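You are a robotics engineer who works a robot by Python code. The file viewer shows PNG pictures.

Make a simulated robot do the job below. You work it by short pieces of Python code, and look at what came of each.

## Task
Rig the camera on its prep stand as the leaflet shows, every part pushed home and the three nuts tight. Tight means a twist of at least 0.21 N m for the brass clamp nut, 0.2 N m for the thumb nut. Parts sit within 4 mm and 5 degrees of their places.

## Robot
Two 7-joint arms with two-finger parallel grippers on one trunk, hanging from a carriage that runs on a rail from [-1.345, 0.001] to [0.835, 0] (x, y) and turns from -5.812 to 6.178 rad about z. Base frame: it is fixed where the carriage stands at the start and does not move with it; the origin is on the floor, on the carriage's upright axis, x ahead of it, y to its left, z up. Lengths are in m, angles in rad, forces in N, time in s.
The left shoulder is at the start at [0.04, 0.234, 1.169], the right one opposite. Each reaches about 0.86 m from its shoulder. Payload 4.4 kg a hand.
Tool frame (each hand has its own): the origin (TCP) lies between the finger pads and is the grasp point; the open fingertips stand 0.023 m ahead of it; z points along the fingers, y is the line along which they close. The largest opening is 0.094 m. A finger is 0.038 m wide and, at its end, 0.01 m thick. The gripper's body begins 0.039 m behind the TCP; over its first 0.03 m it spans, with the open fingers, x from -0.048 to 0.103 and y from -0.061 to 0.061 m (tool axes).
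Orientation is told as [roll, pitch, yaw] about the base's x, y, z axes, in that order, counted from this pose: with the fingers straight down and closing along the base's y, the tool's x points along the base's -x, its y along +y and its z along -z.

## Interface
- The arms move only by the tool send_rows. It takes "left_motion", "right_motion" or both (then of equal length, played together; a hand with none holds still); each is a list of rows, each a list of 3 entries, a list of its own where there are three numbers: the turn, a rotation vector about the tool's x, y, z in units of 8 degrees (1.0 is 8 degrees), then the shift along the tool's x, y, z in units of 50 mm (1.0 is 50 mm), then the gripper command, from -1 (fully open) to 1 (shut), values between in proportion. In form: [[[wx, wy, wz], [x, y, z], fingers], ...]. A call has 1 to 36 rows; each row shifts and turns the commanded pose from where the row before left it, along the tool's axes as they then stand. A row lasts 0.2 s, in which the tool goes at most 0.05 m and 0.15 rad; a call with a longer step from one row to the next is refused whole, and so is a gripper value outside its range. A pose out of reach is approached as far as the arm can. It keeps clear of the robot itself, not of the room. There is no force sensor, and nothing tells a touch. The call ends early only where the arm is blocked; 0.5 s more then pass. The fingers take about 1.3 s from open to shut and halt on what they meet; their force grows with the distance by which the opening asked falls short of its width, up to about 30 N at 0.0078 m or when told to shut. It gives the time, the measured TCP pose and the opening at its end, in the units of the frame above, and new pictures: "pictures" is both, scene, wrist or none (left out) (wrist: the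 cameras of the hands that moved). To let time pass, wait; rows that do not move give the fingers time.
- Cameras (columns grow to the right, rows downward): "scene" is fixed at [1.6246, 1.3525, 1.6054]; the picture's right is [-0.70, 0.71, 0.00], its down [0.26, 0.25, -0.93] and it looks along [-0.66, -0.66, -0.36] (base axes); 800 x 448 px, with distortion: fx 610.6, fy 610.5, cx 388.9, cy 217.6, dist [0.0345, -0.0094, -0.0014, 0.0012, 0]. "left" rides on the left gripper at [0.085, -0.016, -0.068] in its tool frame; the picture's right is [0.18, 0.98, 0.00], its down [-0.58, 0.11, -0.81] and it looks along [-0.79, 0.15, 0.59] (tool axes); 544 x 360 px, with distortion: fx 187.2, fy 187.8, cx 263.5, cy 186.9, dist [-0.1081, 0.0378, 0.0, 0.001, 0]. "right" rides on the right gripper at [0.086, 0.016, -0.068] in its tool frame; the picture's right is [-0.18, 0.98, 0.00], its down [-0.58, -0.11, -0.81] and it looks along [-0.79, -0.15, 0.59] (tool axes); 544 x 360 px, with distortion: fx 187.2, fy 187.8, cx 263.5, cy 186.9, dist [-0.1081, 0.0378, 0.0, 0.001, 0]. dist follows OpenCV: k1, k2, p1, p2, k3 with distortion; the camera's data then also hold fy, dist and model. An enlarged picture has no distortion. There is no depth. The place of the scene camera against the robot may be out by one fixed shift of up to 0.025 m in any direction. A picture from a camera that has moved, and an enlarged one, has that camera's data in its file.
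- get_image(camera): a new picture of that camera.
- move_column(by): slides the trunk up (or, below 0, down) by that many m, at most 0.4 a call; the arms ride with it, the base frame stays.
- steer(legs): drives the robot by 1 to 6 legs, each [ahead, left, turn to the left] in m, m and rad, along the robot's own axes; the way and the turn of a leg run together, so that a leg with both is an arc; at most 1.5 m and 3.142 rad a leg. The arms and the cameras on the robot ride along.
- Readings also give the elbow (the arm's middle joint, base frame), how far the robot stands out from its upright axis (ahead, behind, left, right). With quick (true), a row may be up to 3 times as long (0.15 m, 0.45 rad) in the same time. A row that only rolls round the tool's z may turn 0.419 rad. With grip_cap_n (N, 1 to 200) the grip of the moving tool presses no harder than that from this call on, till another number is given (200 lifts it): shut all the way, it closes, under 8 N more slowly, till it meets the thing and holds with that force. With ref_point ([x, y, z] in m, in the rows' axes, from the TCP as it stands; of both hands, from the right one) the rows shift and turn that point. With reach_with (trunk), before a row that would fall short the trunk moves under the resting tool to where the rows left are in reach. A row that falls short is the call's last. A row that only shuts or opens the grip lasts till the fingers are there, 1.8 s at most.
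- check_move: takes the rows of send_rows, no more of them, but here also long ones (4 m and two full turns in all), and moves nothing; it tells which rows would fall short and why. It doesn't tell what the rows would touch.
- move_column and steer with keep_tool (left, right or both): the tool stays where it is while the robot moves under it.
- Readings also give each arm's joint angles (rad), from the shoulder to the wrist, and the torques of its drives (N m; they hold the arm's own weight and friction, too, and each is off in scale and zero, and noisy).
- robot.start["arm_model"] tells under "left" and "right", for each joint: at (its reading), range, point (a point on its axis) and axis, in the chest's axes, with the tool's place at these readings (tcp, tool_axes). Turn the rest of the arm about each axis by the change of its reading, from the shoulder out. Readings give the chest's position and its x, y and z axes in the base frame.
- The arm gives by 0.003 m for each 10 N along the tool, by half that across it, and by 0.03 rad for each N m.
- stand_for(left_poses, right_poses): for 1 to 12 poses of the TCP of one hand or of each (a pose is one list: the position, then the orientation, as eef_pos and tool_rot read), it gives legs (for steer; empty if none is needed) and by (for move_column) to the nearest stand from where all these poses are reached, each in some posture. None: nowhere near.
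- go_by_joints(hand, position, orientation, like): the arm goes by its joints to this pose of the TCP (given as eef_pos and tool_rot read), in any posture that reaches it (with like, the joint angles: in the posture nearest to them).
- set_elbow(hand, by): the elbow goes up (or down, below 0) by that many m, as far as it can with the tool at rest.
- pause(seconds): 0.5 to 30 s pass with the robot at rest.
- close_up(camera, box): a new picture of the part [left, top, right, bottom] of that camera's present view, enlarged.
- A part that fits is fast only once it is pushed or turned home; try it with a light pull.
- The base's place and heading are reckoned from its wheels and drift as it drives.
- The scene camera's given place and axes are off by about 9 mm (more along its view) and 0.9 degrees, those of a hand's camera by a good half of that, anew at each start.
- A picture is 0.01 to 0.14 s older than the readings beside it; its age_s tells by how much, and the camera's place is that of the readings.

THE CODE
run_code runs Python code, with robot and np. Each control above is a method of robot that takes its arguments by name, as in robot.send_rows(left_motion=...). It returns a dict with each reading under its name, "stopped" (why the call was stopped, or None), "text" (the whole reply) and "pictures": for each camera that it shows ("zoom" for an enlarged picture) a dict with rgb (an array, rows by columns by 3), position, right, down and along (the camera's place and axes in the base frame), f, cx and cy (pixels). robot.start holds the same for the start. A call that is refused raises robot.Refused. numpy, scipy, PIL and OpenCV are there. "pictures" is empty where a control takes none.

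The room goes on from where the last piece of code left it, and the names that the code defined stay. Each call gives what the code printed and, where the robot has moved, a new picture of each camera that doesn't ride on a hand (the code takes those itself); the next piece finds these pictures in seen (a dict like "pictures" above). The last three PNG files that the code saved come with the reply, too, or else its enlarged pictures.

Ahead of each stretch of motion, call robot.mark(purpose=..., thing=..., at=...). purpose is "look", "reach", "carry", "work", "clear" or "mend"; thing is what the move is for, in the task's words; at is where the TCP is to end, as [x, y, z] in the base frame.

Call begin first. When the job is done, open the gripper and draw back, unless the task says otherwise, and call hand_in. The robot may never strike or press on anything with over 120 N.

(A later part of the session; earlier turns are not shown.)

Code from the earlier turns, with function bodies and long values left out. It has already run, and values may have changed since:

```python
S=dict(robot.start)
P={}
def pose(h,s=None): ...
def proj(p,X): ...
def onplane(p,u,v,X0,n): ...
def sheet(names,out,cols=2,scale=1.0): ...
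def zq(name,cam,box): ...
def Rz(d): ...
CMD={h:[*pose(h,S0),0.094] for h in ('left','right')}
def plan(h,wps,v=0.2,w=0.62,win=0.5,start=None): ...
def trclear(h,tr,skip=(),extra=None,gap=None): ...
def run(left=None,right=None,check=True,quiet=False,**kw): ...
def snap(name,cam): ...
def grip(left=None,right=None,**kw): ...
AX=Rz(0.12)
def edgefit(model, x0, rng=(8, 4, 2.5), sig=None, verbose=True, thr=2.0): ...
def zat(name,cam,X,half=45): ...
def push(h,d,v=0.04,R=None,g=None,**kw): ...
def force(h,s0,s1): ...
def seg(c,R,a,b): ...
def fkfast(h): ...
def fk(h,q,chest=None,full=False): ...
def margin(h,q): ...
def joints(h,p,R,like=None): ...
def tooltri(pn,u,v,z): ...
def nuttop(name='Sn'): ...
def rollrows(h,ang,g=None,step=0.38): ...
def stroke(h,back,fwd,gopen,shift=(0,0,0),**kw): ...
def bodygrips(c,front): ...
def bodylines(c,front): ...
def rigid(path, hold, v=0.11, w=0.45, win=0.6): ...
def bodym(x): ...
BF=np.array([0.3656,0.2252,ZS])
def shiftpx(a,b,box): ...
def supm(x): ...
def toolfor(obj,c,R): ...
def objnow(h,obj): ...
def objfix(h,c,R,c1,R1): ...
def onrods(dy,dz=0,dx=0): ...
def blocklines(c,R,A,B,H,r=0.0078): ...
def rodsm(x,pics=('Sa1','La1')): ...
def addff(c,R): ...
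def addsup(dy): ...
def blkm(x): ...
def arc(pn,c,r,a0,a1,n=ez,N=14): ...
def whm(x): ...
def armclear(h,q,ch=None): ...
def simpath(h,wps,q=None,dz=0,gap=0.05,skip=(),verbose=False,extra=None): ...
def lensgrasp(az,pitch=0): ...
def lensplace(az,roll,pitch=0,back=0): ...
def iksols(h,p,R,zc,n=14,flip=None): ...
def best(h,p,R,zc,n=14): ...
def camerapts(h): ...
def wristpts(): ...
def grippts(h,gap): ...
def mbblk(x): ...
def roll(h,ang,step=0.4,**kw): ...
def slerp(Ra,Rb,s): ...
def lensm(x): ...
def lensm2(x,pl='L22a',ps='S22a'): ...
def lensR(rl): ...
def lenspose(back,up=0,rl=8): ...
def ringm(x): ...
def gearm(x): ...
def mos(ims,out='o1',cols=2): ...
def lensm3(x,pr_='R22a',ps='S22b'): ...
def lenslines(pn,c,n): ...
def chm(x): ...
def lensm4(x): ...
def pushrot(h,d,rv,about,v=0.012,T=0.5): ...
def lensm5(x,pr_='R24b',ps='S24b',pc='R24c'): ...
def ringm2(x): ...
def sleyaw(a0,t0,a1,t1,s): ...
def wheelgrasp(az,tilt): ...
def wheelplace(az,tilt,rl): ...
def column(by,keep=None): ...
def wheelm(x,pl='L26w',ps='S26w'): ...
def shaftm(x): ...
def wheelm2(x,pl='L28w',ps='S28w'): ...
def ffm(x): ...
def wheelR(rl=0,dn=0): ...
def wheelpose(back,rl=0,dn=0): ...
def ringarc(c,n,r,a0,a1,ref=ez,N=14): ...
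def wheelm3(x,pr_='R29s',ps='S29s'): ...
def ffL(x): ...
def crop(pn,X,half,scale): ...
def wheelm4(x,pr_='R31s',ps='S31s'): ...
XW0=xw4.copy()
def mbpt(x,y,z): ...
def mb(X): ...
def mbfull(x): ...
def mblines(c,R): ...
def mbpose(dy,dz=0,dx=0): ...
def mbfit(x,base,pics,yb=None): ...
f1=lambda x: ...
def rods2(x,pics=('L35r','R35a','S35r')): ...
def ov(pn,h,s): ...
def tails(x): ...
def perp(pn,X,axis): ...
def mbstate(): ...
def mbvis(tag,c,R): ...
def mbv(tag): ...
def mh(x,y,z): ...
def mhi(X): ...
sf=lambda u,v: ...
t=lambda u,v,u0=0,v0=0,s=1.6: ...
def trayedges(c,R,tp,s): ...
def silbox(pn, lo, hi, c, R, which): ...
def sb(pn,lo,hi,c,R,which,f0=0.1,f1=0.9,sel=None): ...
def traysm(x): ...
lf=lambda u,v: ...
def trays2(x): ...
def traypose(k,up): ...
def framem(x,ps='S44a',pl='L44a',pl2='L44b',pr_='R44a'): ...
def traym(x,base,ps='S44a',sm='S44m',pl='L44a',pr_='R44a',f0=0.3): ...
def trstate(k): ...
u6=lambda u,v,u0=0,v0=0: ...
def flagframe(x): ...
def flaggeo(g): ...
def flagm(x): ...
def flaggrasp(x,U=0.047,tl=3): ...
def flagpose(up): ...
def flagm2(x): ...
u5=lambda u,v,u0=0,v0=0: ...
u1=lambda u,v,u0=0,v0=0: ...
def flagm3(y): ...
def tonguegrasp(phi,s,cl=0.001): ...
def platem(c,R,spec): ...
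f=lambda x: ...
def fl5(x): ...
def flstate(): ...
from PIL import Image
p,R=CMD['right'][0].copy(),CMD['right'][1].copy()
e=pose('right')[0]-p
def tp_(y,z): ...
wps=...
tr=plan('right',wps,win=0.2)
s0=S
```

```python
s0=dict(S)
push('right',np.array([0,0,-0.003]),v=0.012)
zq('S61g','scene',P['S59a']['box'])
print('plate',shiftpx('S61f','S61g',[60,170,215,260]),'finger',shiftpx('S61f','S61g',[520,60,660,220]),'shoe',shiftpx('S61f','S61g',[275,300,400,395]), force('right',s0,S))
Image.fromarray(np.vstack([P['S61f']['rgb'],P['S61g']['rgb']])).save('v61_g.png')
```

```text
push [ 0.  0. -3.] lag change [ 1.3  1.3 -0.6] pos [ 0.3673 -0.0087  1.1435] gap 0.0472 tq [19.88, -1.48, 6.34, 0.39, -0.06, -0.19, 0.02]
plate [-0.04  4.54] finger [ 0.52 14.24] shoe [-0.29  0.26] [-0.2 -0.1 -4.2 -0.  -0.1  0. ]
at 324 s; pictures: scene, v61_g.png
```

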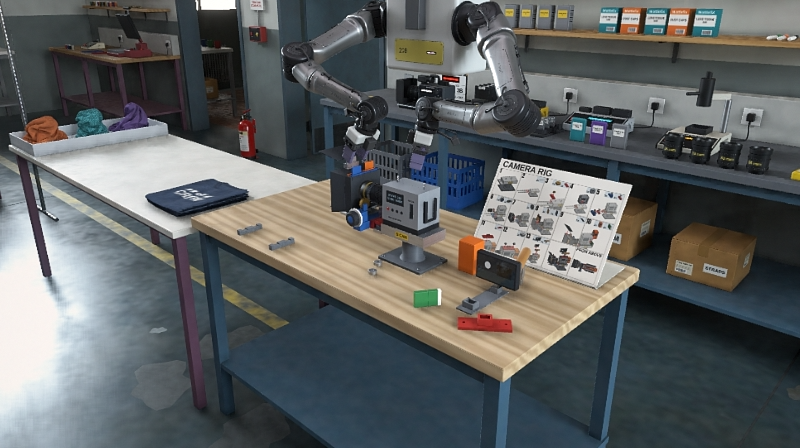

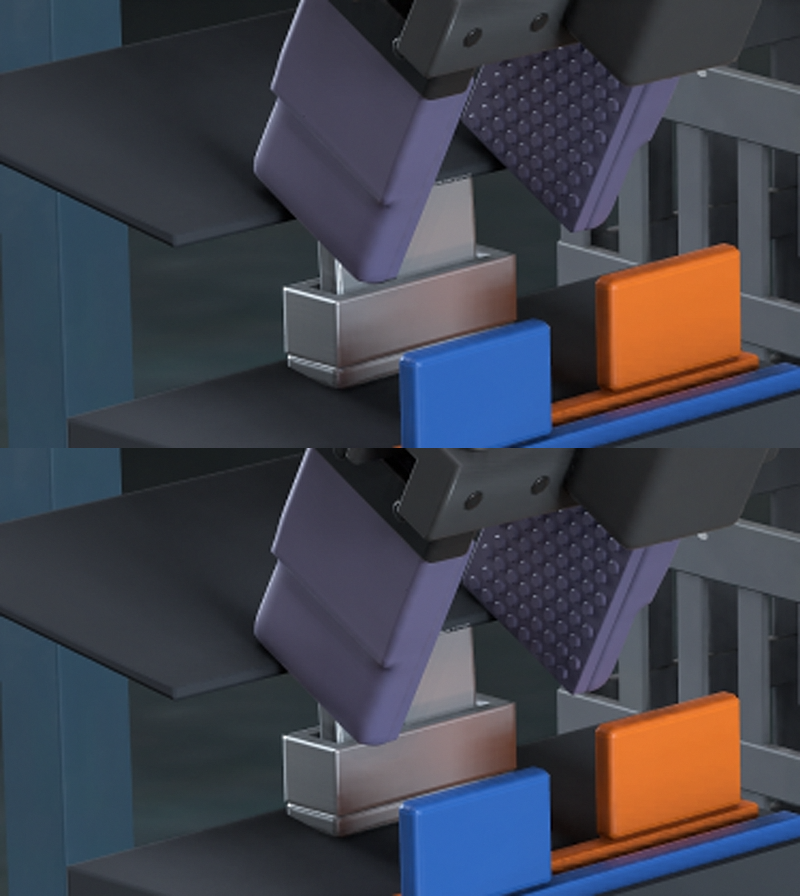

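```python
push('right',np.array([0,0,-0.0018]),v=0.012)
zq('S61h','scene',P['S59a']['box'])
print('plate',shiftpx('S61g','S61h',[60,170,215,260]),'finger',shiftpx('S61g','S61h',[520,60,660,220]),'shoe',shiftpx('S61g','S61h',[275,300,400,395]), force('right',s0,S))
Image.fromarray(np.vstack([P['S61g']['rgb'],P['S61h']['rgb']])).save('v61_h.png')
```

```text
push [ 0.   0.  -1.8] lag change [-0.2 -0.1  1.5] pos [ 0.3671 -0.0088  1.1432] gap 0.0472 tq [18.82, -1.31, 5.49, 0.51, 0.14, -0.01, 0.05]
plate [0.29 0.15] finger [0.19 1.36] shoe [-0.06  0.13] [-1.4 -0.7 -6.5  0.  -0.1 -0. ]
at 325 s; pictures: scene, v61_h.png
```

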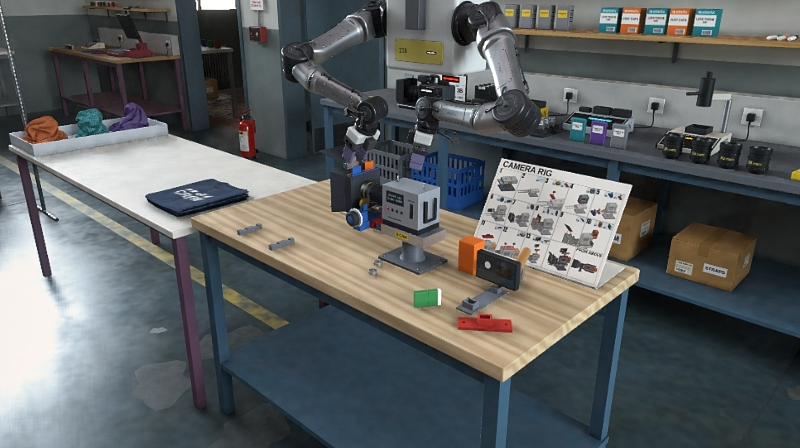

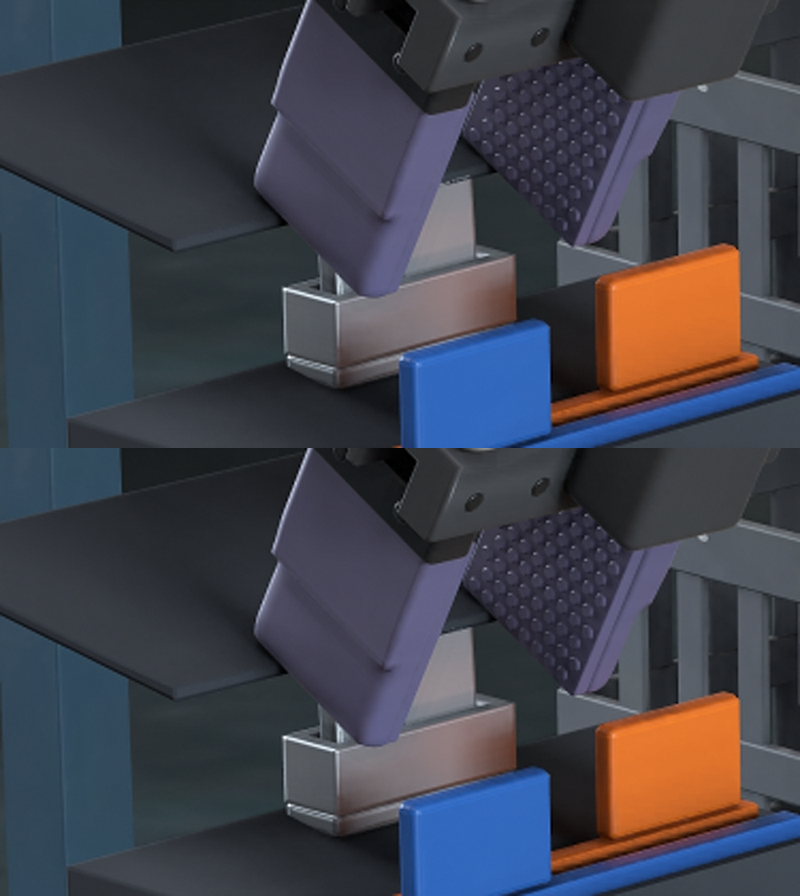

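```python
zq('Sl10','scene',[575,212,625,256]); zq('Sbody','scene',[376,172,456,252]); zq('Sparts','scene',[405,225,545,340])
for n in ('Sl10','Sbody','Sparts'):
    im=Image.fromarray(P[n]['rgb']); print(im.size); im.resize((im.size[0]*2,im.size[1]*2),Image.LANCZOS).save('v62_%s.png'%n)
```

```text
(800, 448)
(800, 448)
(800, 448)
at 325 s; pictures: v62_Sl10.png, v62_Sbody.png, v62_Sparts.png
```

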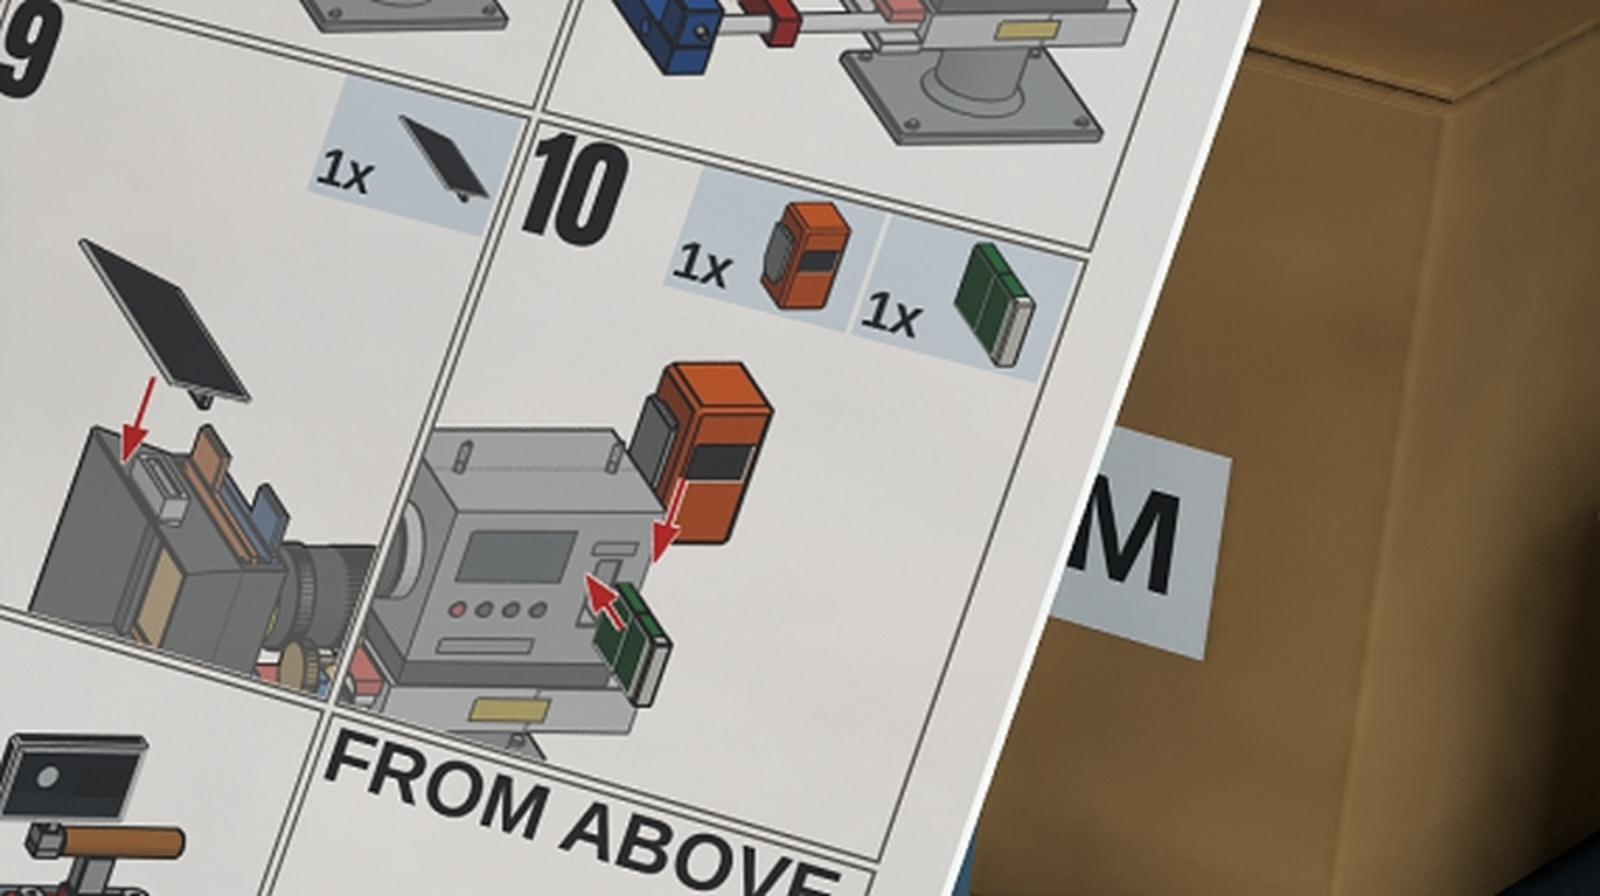

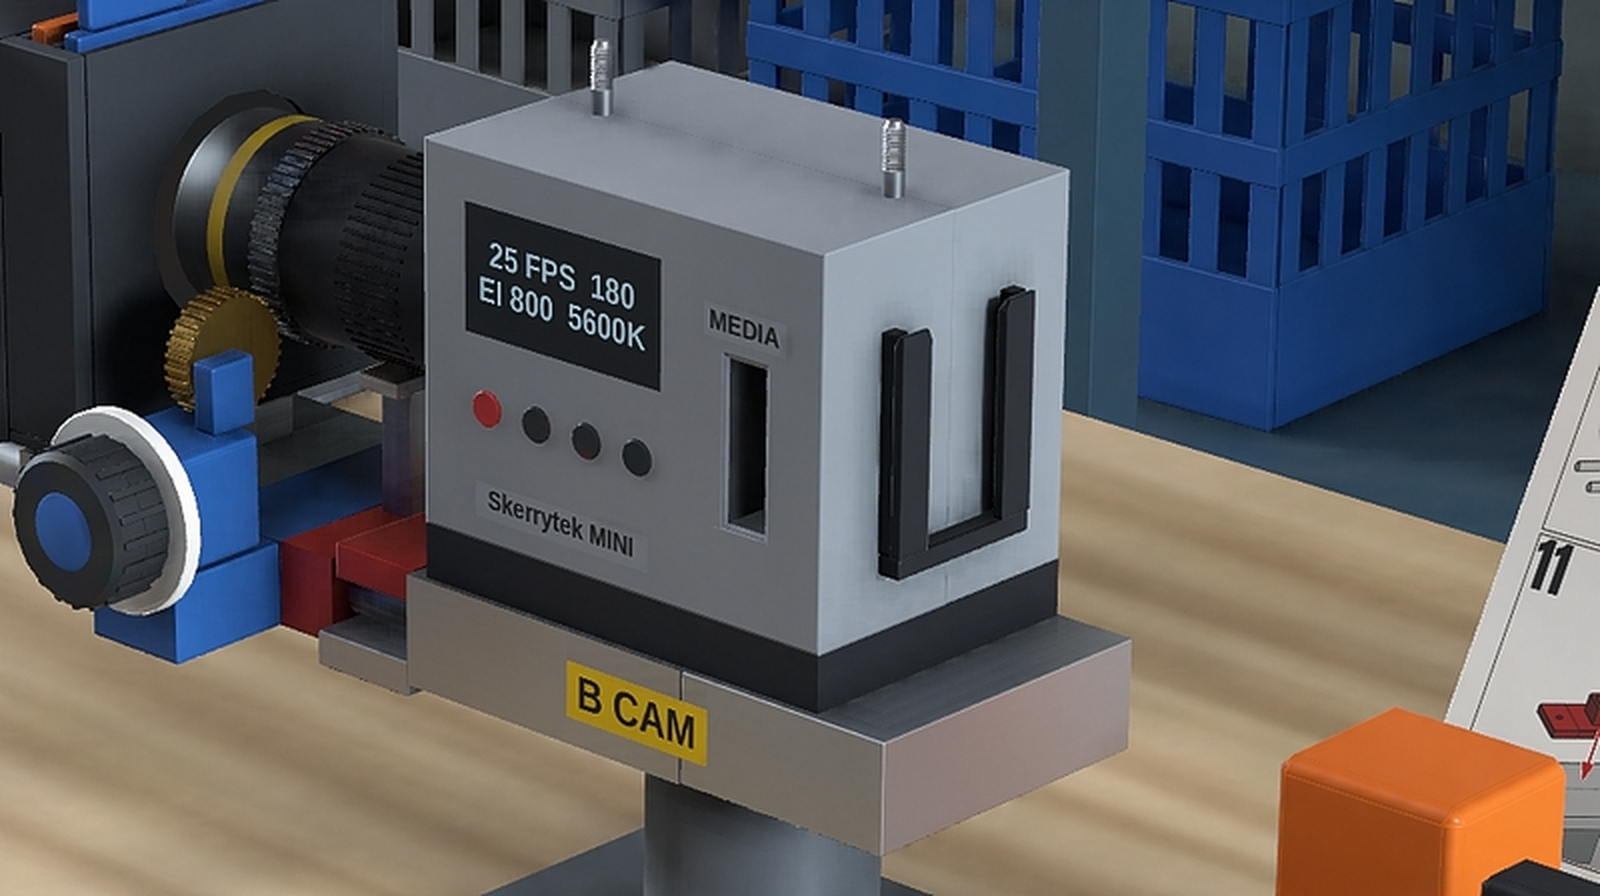

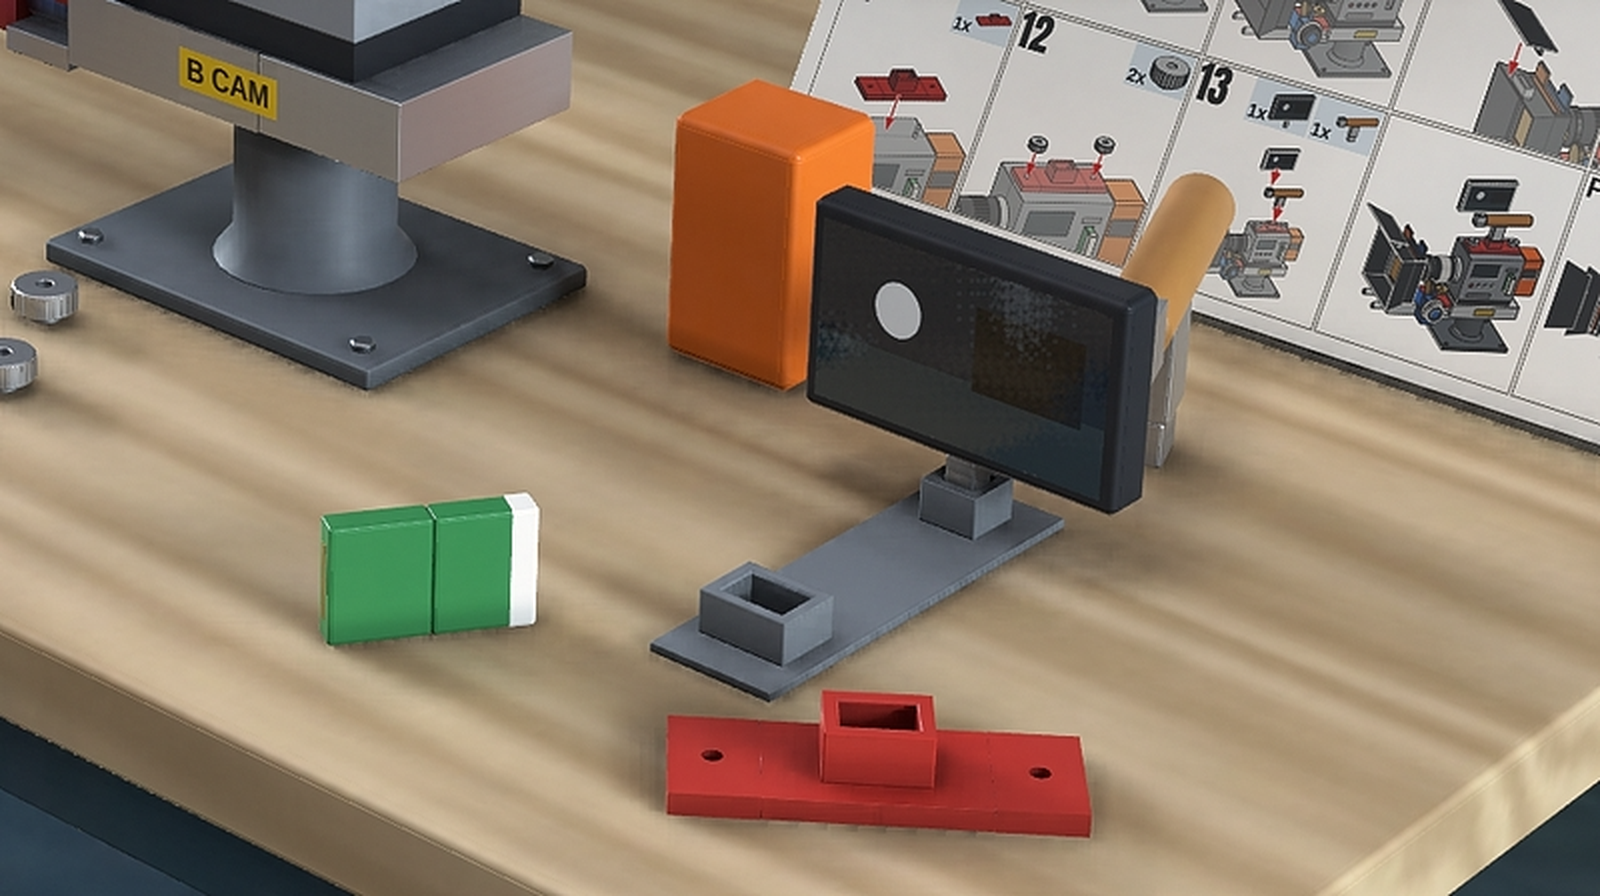

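```python
print([k for k in P if k[0]=='L'])
sheet(['L26b','L12a','L11b','R15f'],'v62_sheet',cols=2,scale=1.5)
```

```text
['L0a', 'L0b', 'L0c', 'Lf1', 'Lf2', 'L0d', 'L0e', 'L1', 'L1a', 'L1b', 'L1c', 'L1d', 'L2', 'L2a', 'L3', 'L3a', 'L3b', 'L3c', 'L3d', 'L4a', 'L5', 'L5a', 'L5b', 'L5c', 'L5d', 'L5e', 'L5f', 'Lb1', 'Ln', 'Ln2', 'Lna', 'Ln3', 'Ln4', 'Ln5', 'Ln6', 'Ln7', 'Ln8', 'Ln9', 'L11', 'L11a', 'L11b', 'Lg', 'Lh0', 'Lh1', 'L12a', 'L13', 'L13a', 'L13b', 'L13c', 'L13d', 'La1', 'L20', 'L20a', 'L21a', 'L22a', 'L22b', 'L26', 'L26w', 'L26p', 'L26n', 'L26m', 'L26b', 'L27w', 'L28w', 'L29w', 'L32', 'L35b', 'L35', 'L35r', 'L36a', 'L36b', 'L37b', 'L38b', 'L39b', 'L40b', 'L41f', 'L41b', 'L42', 'L42f', 'L43f', 'L44a', 'L44b', 'L45b', 'L46b', 'L48a', 'L49b', 'L59a']
at 325 s; pictures: v62_sheet.png
```

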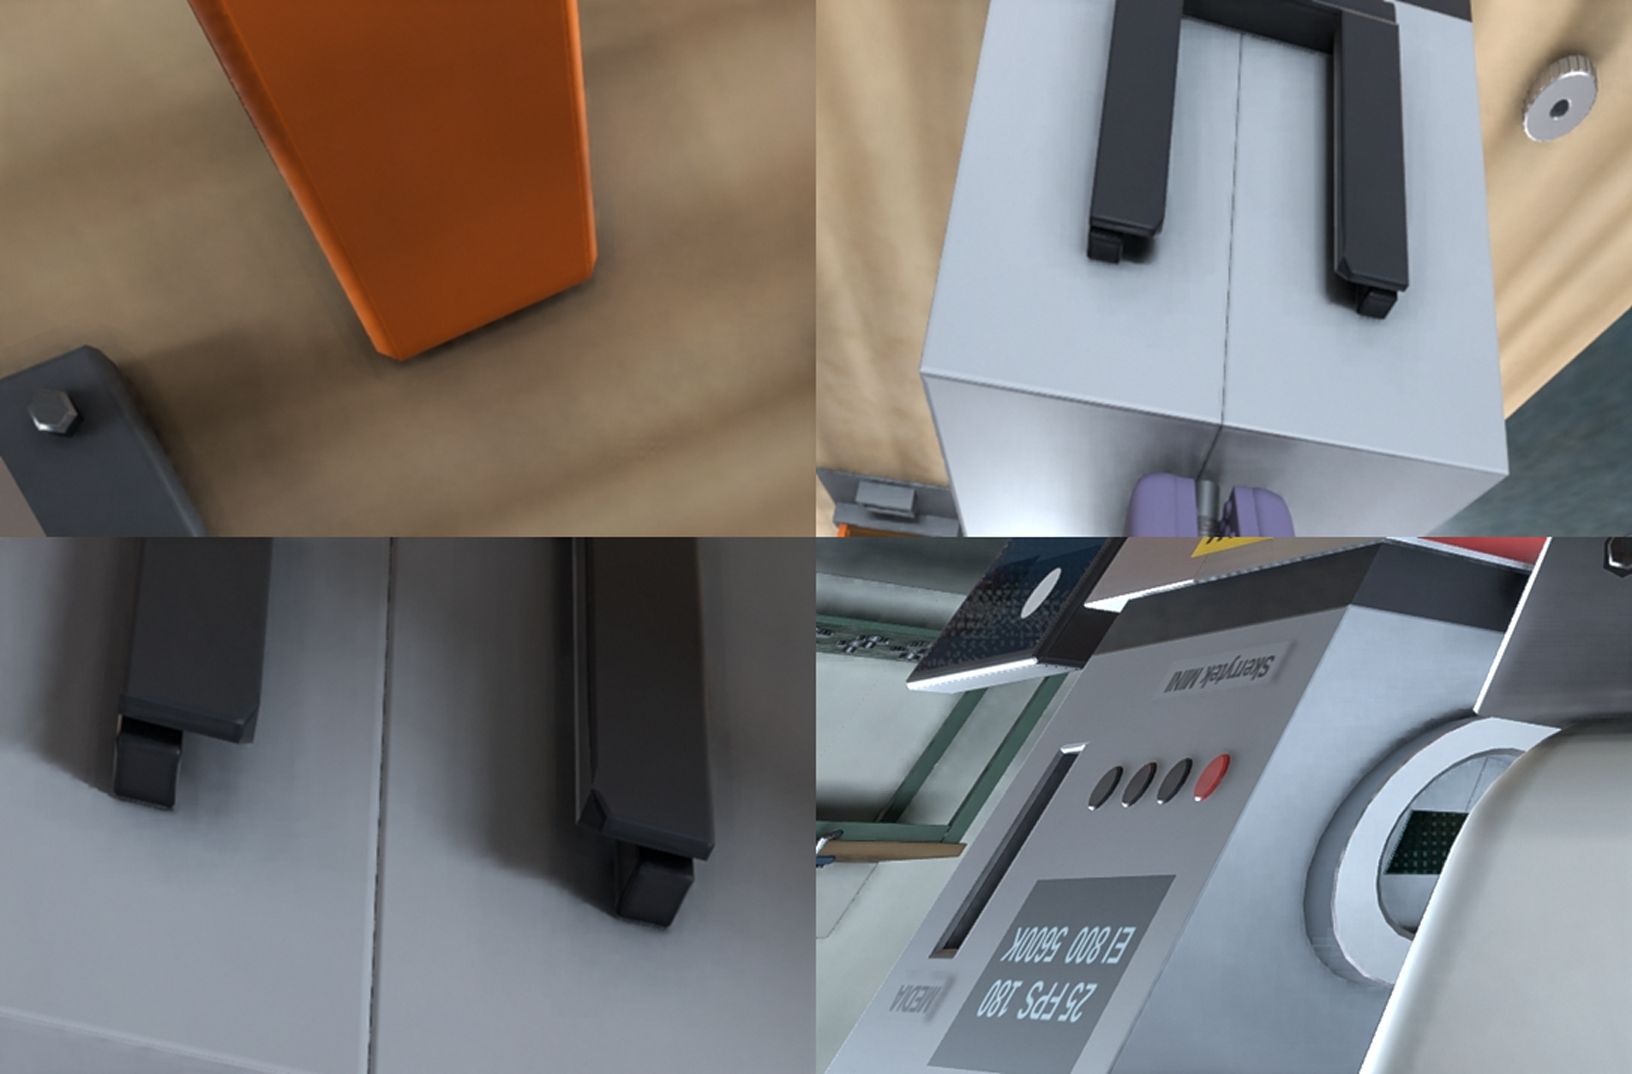

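```python
snap('L62','left')
Xb=np.array([0.26,0.404,0.90])
c=[]
for k,p_ in P.items():
    if 'rgb' not in p_: continue
    try:
        uv=proj(p_,Xb); uv=np.array(uv).ravel()
        h_,w_=p_['rgb'].shape[:2]
        d=Xb-np.array(p_['position'])
        if d@np.array(p_['along'])>0 and 0<uv[0]<w_ and 0<uv[1]<h_ and k[0]!='S':
            c.append((k,np.round(uv),np.round(p_['position'],3),round(np.linalg.norm(d),3),round(p_['f'])))
    except Exception as e: pass
for x in c: print(x)
```

```text
('lf_all', array([151., 301.]), array([1.625, 1.352, 1.605]), np.float64(1.805), 2028)
('L1', array([385., 172.]), array([ 0.2  , -0.013,  1.113]), np.float64(0.472), 187)
('L1d', array([257., 149.]), array([ 0.2  , -0.013,  1.113]), np.float64(0.472), 695)
('L3d', array([506., 113.]), array([0.174, 0.12 , 0.998]), np.float64(0.312), 521)
('Rh1', array([386.,   9.]), array([0.386, 0.072, 1.166]), np.float64(0.444), 818)
('R12', array([280., 111.]), array([0.386, 0.072, 1.166]), np.float64(0.444), 187)
('R12a', array([343., 300.]), array([0.386, 0.072, 1.166]), np.float64(0.444), 448)
('R15', array([122., 258.]), array([ 0.559, -0.194,  1.043]), np.float64(0.684), 187)
('R15f', array([451.,  12.]), array([ 0.559, -0.194,  1.043]), np.float64(0.684), 678)
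('R20', array([432., 151.]), array([ 0.447, -0.16 ,  1.147]), np.float64(0.644), 187)
('R21a', array([359., 102.]), array([ 0.448, -0.16 ,  1.147]), np.float64(0.643), 997)
('R21b', array([491., 274.]), array([ 0.448, -0.16 ,  1.147]), np.float64(0.643), 904)
('R21c', array([321., 201.]), array([ 0.448, -0.16 ,  1.147]), np.float64(0.643), 615)
('R22a', array([263., 272.]), array([ 0.448, -0.16 ,  1.147]), np.float64(0.643), 585)
('R23a', array([325.,  36.]), array([ 0.448, -0.163,  1.146]), np.float64(0.646), 999)
('R23b', array([278., 265.]), array([ 0.448, -0.163,  1.146]), np.float64(0.646), 585)
('R24b', array([287., 248.]), array([ 0.448, -0.161,  1.147]), np.float64(0.645), 584)
('R25b', array([286., 251.]), array([ 0.448, -0.162,  1.146]), np.float64(0.645), 584)
('R26', array([450., 189.]), array([ 0.45 , -0.16 ,  1.037]), np.float64(0.611), 187)
('R28f', array([374., 261.]), array([ 0.448, -0.16 ,  1.037]), np.float64(0.611), 474)
('R32', array([102., 234.]), array([ 0.416, -0.51 ,  1.168]), np.float64(0.965), 187)
('R41', array([109., 145.]), array([0.454, 0.02 , 1.213]), np.float64(0.532), 187)
('R50', array([352., 285.]), array([ 0.122, -0.469,  0.997]), np.float64(0.89), 187)
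('R61c', array([334., 285.]), array([ 0.35 , -0.048,  1.228]), np.float64(0.566), 187)
at 325 s; pictures: L62.png
```

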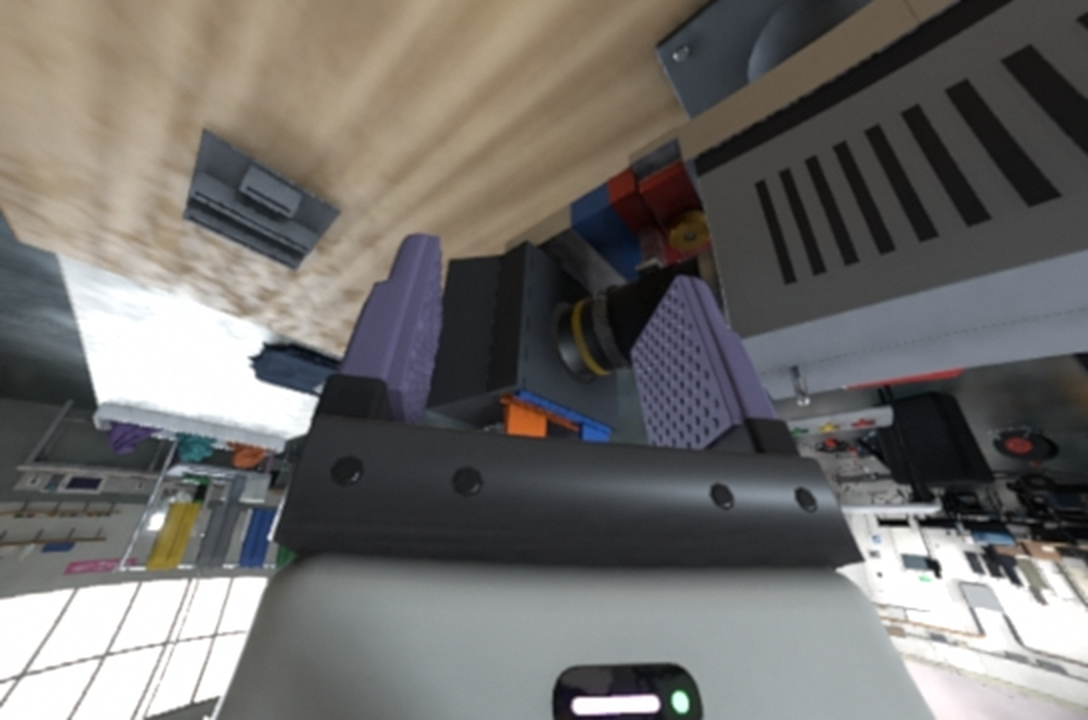

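```python
sheet(['L1d','L3d','R12a','L26'],'v62_sheet2',cols=2,scale=1.5)
```

```text
at 325 s; pictures: v62_sheet2.png
```

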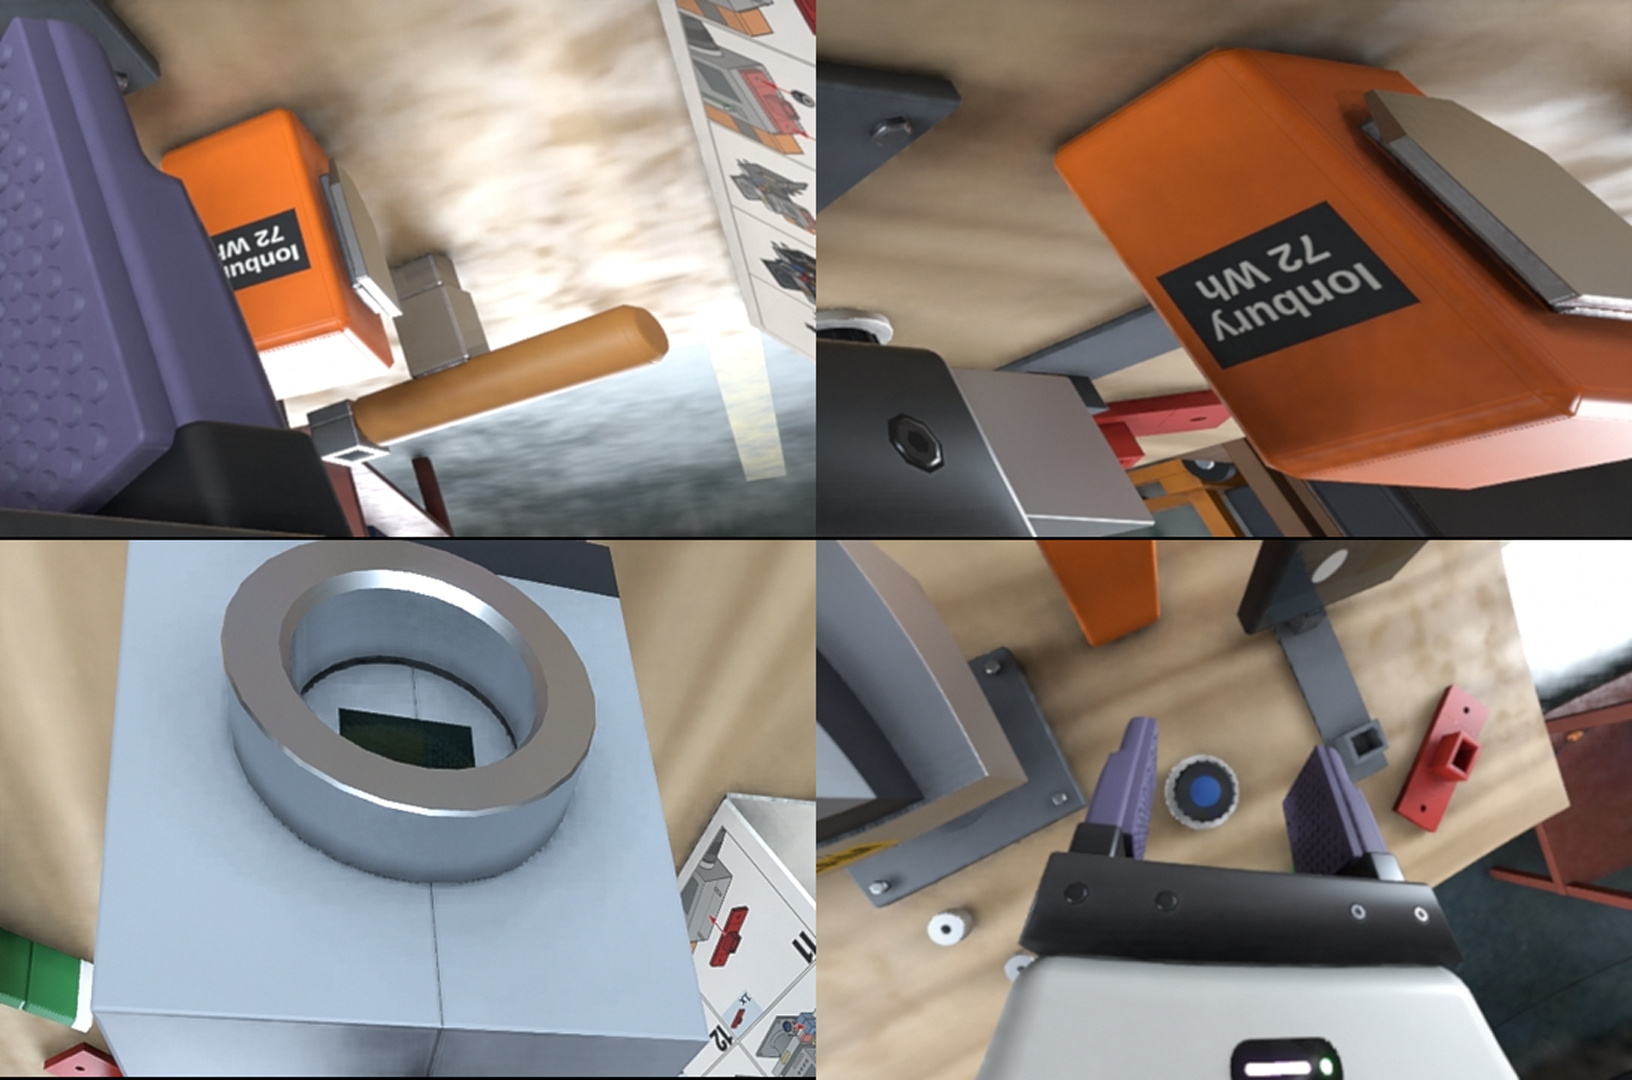

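```python
o=wheelm4(XW0)
print(type(o),len(o)); e=o[0] if isinstance(o,list) else list(o.items())[0]
print([type(z) for z in e],[getattr(z,'shape',z if isinstance(z,str) else None) for z in e])
o=sb('Sbody',[-.048,-.07,0],[.048,.07,.124],BF,AX,2)
print(o)
import dis
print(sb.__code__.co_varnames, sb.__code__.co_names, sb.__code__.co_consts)
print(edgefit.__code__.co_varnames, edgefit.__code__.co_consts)
print(fk('left',np.array(S['left_joints']) if 'left_joints' in S else None) if False else [k for k in S])
```

```text
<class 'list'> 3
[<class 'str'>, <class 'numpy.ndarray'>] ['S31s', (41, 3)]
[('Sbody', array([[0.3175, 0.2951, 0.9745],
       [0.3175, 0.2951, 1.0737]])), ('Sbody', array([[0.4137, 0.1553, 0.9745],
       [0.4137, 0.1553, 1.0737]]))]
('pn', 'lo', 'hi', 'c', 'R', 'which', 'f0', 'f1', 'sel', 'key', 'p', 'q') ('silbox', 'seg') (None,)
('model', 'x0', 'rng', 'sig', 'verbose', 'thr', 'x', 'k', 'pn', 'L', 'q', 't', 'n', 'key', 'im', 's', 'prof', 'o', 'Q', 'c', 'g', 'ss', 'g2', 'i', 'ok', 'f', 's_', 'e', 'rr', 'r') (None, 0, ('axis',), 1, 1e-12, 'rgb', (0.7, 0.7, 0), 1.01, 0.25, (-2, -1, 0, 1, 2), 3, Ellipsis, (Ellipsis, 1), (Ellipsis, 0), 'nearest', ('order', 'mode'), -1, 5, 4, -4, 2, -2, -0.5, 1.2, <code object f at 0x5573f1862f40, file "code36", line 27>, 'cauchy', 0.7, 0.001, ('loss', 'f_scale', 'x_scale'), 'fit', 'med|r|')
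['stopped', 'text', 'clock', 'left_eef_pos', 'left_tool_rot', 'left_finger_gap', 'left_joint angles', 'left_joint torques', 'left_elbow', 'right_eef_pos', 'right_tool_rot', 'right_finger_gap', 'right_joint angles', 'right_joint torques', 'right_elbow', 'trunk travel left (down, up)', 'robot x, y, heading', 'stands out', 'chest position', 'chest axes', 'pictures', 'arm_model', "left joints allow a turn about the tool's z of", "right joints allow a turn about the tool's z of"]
at 325 s; pictures: none, as the robot has not moved
```

```python
zat('S62b','scene',np.array([0.295,0.404,0.90]),half=36)
zat('S62r','scene',np.array([0.3656,0.30,1.03]),half=30)
zat('S62c','scene',np.array([0.4136,0.27,1.025]),half=26)
print(P['S62b']['box'],P['S62b']['f'],P['S62r']['f'])
for n in ('S62b','S62r','S62c'):
    im=Image.fromarray(P[n]['rgb']); im.resize((im.size[0]*2,im.size[1]*2),Image.LANCZOS).save('v62_%s.png'%n)
```

```text
[np.float64(436.13292597257134), np.float64(234.07652173688444), np.float64(508.13292597257134), np.float64(274.39652173688444)] 6790.7 8142.2
at 325 s; pictures: v62_S62b.png, v62_S62r.png, v62_S62c.png
```

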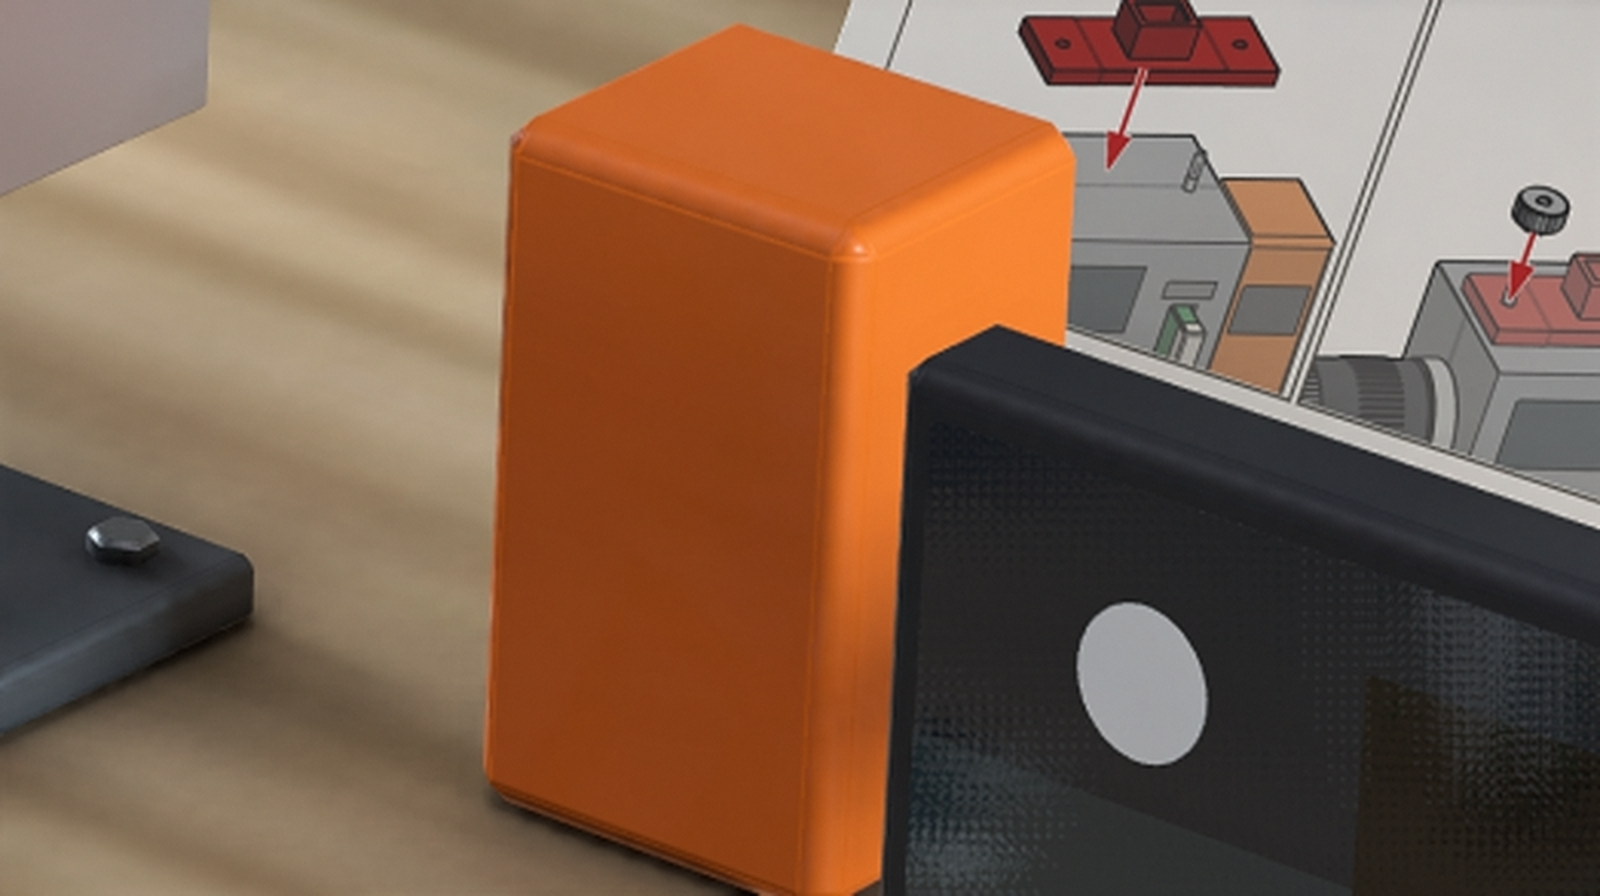

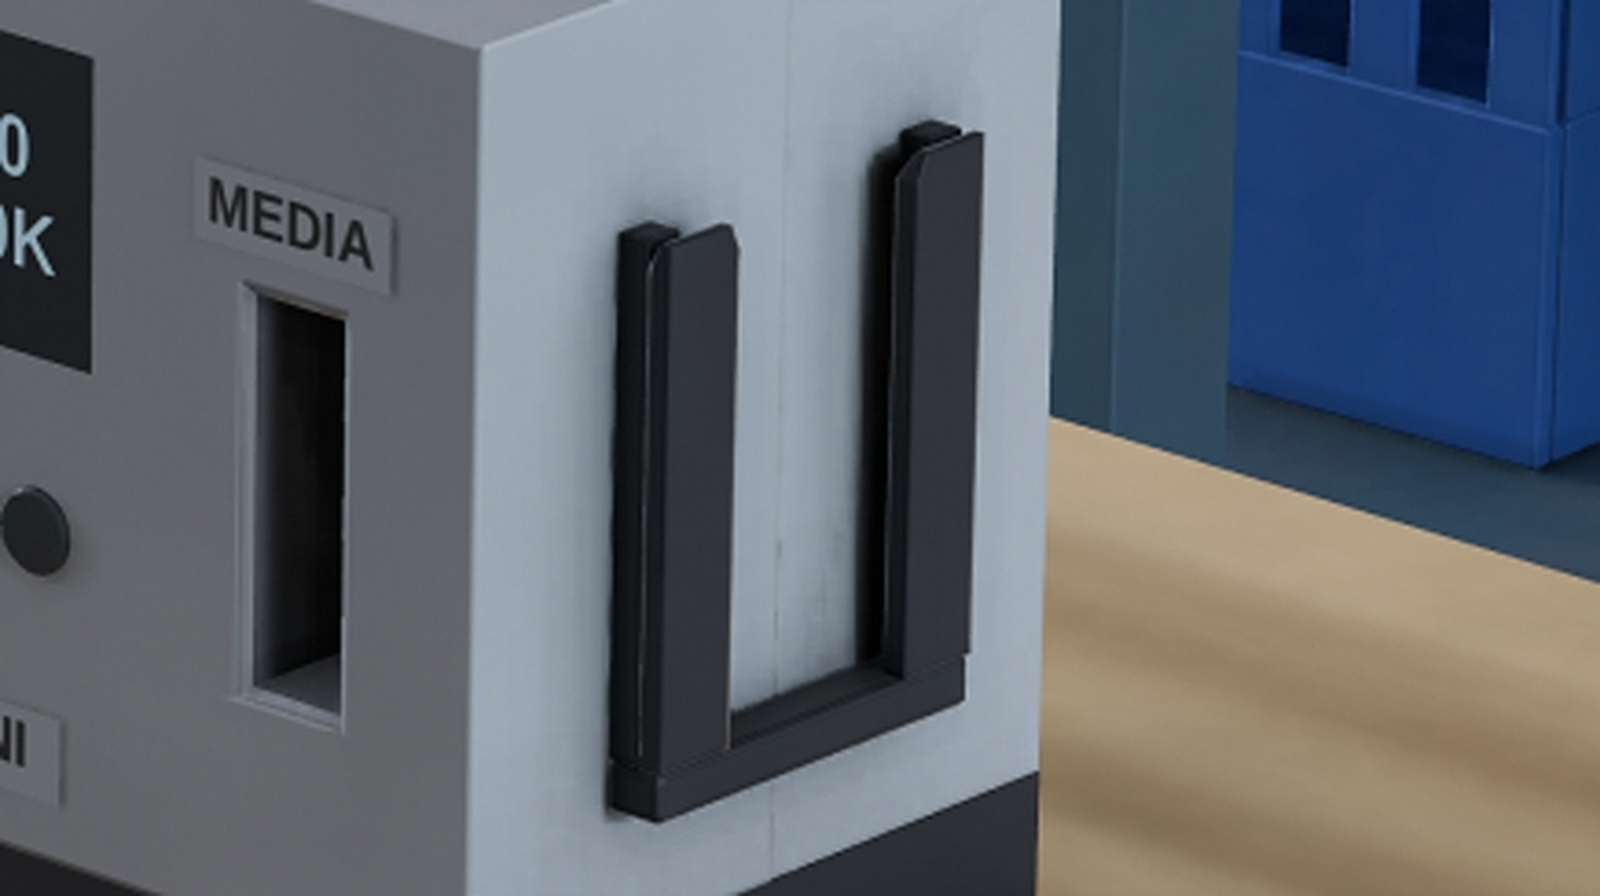

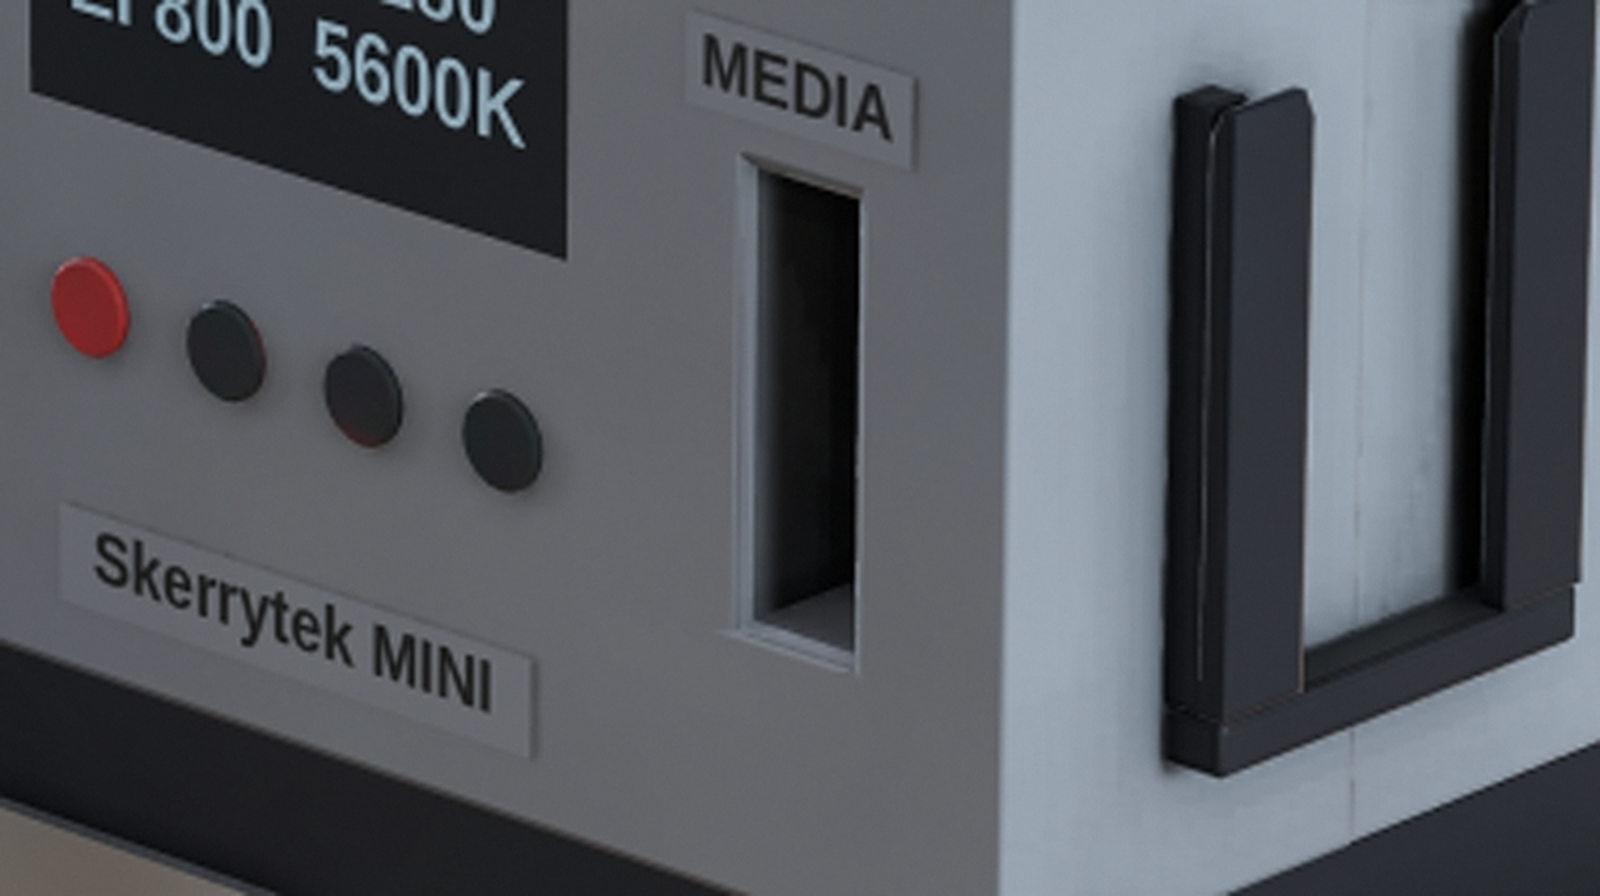

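```python
def h2(u,v): return ((u+.5)/2-.5,(v+.5)/2-.5)
def bodyfit(x,pn='Sbody'):
    c=BF+np.array([x[0],x[1],x[2]]); R=Rz(np.degrees(x[3]))@AX
    a,b,H=0.048,0.070,0.124
    L=[seg(c,R,(a,-b,0.03),(a,-b,0.115)),seg(c,R,(a,b,0.03),(a,b,0.115)),seg(c,R,(-a,b,0.03),(-a,b,0.115)),
       seg(c,R,(a-.005,-b,H),(0.01,-b,H)),seg(c,R,(-0.02,-b,H),(-a+.005,-b,H)),seg(c,R,(-a,-b+.005,H),(-a,0,H)),seg(c,R,(-a,0.02,H),(-a,b-.005,H)),seg(c,R,(a,-b+.005,H),(a,b-.005,H)),seg(c,R,(a-.005,b,H),(-a+.005,b,H))]
    return [(pn,l) for l in L]
xb=edgefit(lambda x:bodyfit([x[0],x[1],x[2],x[3]]),np.zeros(4),sig=[.001,.001,.001,.02]); print(np.round(xb*1000,2))
BFs=BF+xb[:3]; RBs=Rz(np.degrees(xb[3]))@AX
def bl(X): return RBs.T@(np.asarray(X)-BFs)
def onb(pn,uv,ax,val):
    n=RBs[:,ax]; return np.round(bl(onplane(P[pn],*h2(*uv),BFs+n*val,n))*1000,1)
print('slot outer',[onb('S62c',uv,0,0.048) for uv in [(739,152),(863,192),(858,676),(724,633)]])
print('slot inner',[onb('S62c',uv,0,0.0465) for uv in [(757,167),(753,622)]])
print('rail on face',[onb('S62r',uv,1,0.070) for uv in [(618,232),(650,221),(609,808),(900,131),(932,120)]])
print('lips',[onb('S62r',uv,1,0.080) for uv in [(668,247),(728,223),(738,245),(729,748),(660,822),(905,675),(918,170),(982,131),(964,700)]])
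```

```text
fit [ 0.0003  0.0002  0.0003 -0.0003] med|r| [0.2, 0.2, 0.2, 0.3, 0.0, 0.3, 0.0, 0.7, 0.1]
[ 0.31  0.15  0.3  -0.29]
slot outer [array([48. , 36.9, 89.9]), array([48. , 52.3, 89.7]), array([48. , 52.4, 42.1]), array([48. , 35.6, 42. ])]
slot inner [array([46.5, 37.8, 88.3]), array([46.5, 37.9, 43.3])]
rail on face [array([25. , 70. , 97.4]), array([19.8, 70. , 97.4]), array([24.7, 70. , 31.8]), array([-21.4,  70. ,  97.4]), array([-26.8,  70. ,  97.3])]
lips [array([28.5, 80. , 99. ]), array([18.8, 80. , 99.3]), array([17.1, 80. , 96.4]), array([16.8, 80. , 39.1]), array([27.9, 80. , 33.7]), array([-12.5,  80. ,  39.6]), array([-12.5,  80. ,  97.5]), array([-23.1,  80. ,  99.3]), array([-22.7,  80. ,  33.9])]
at 325 s; pictures: none, as the robot has not moved
```

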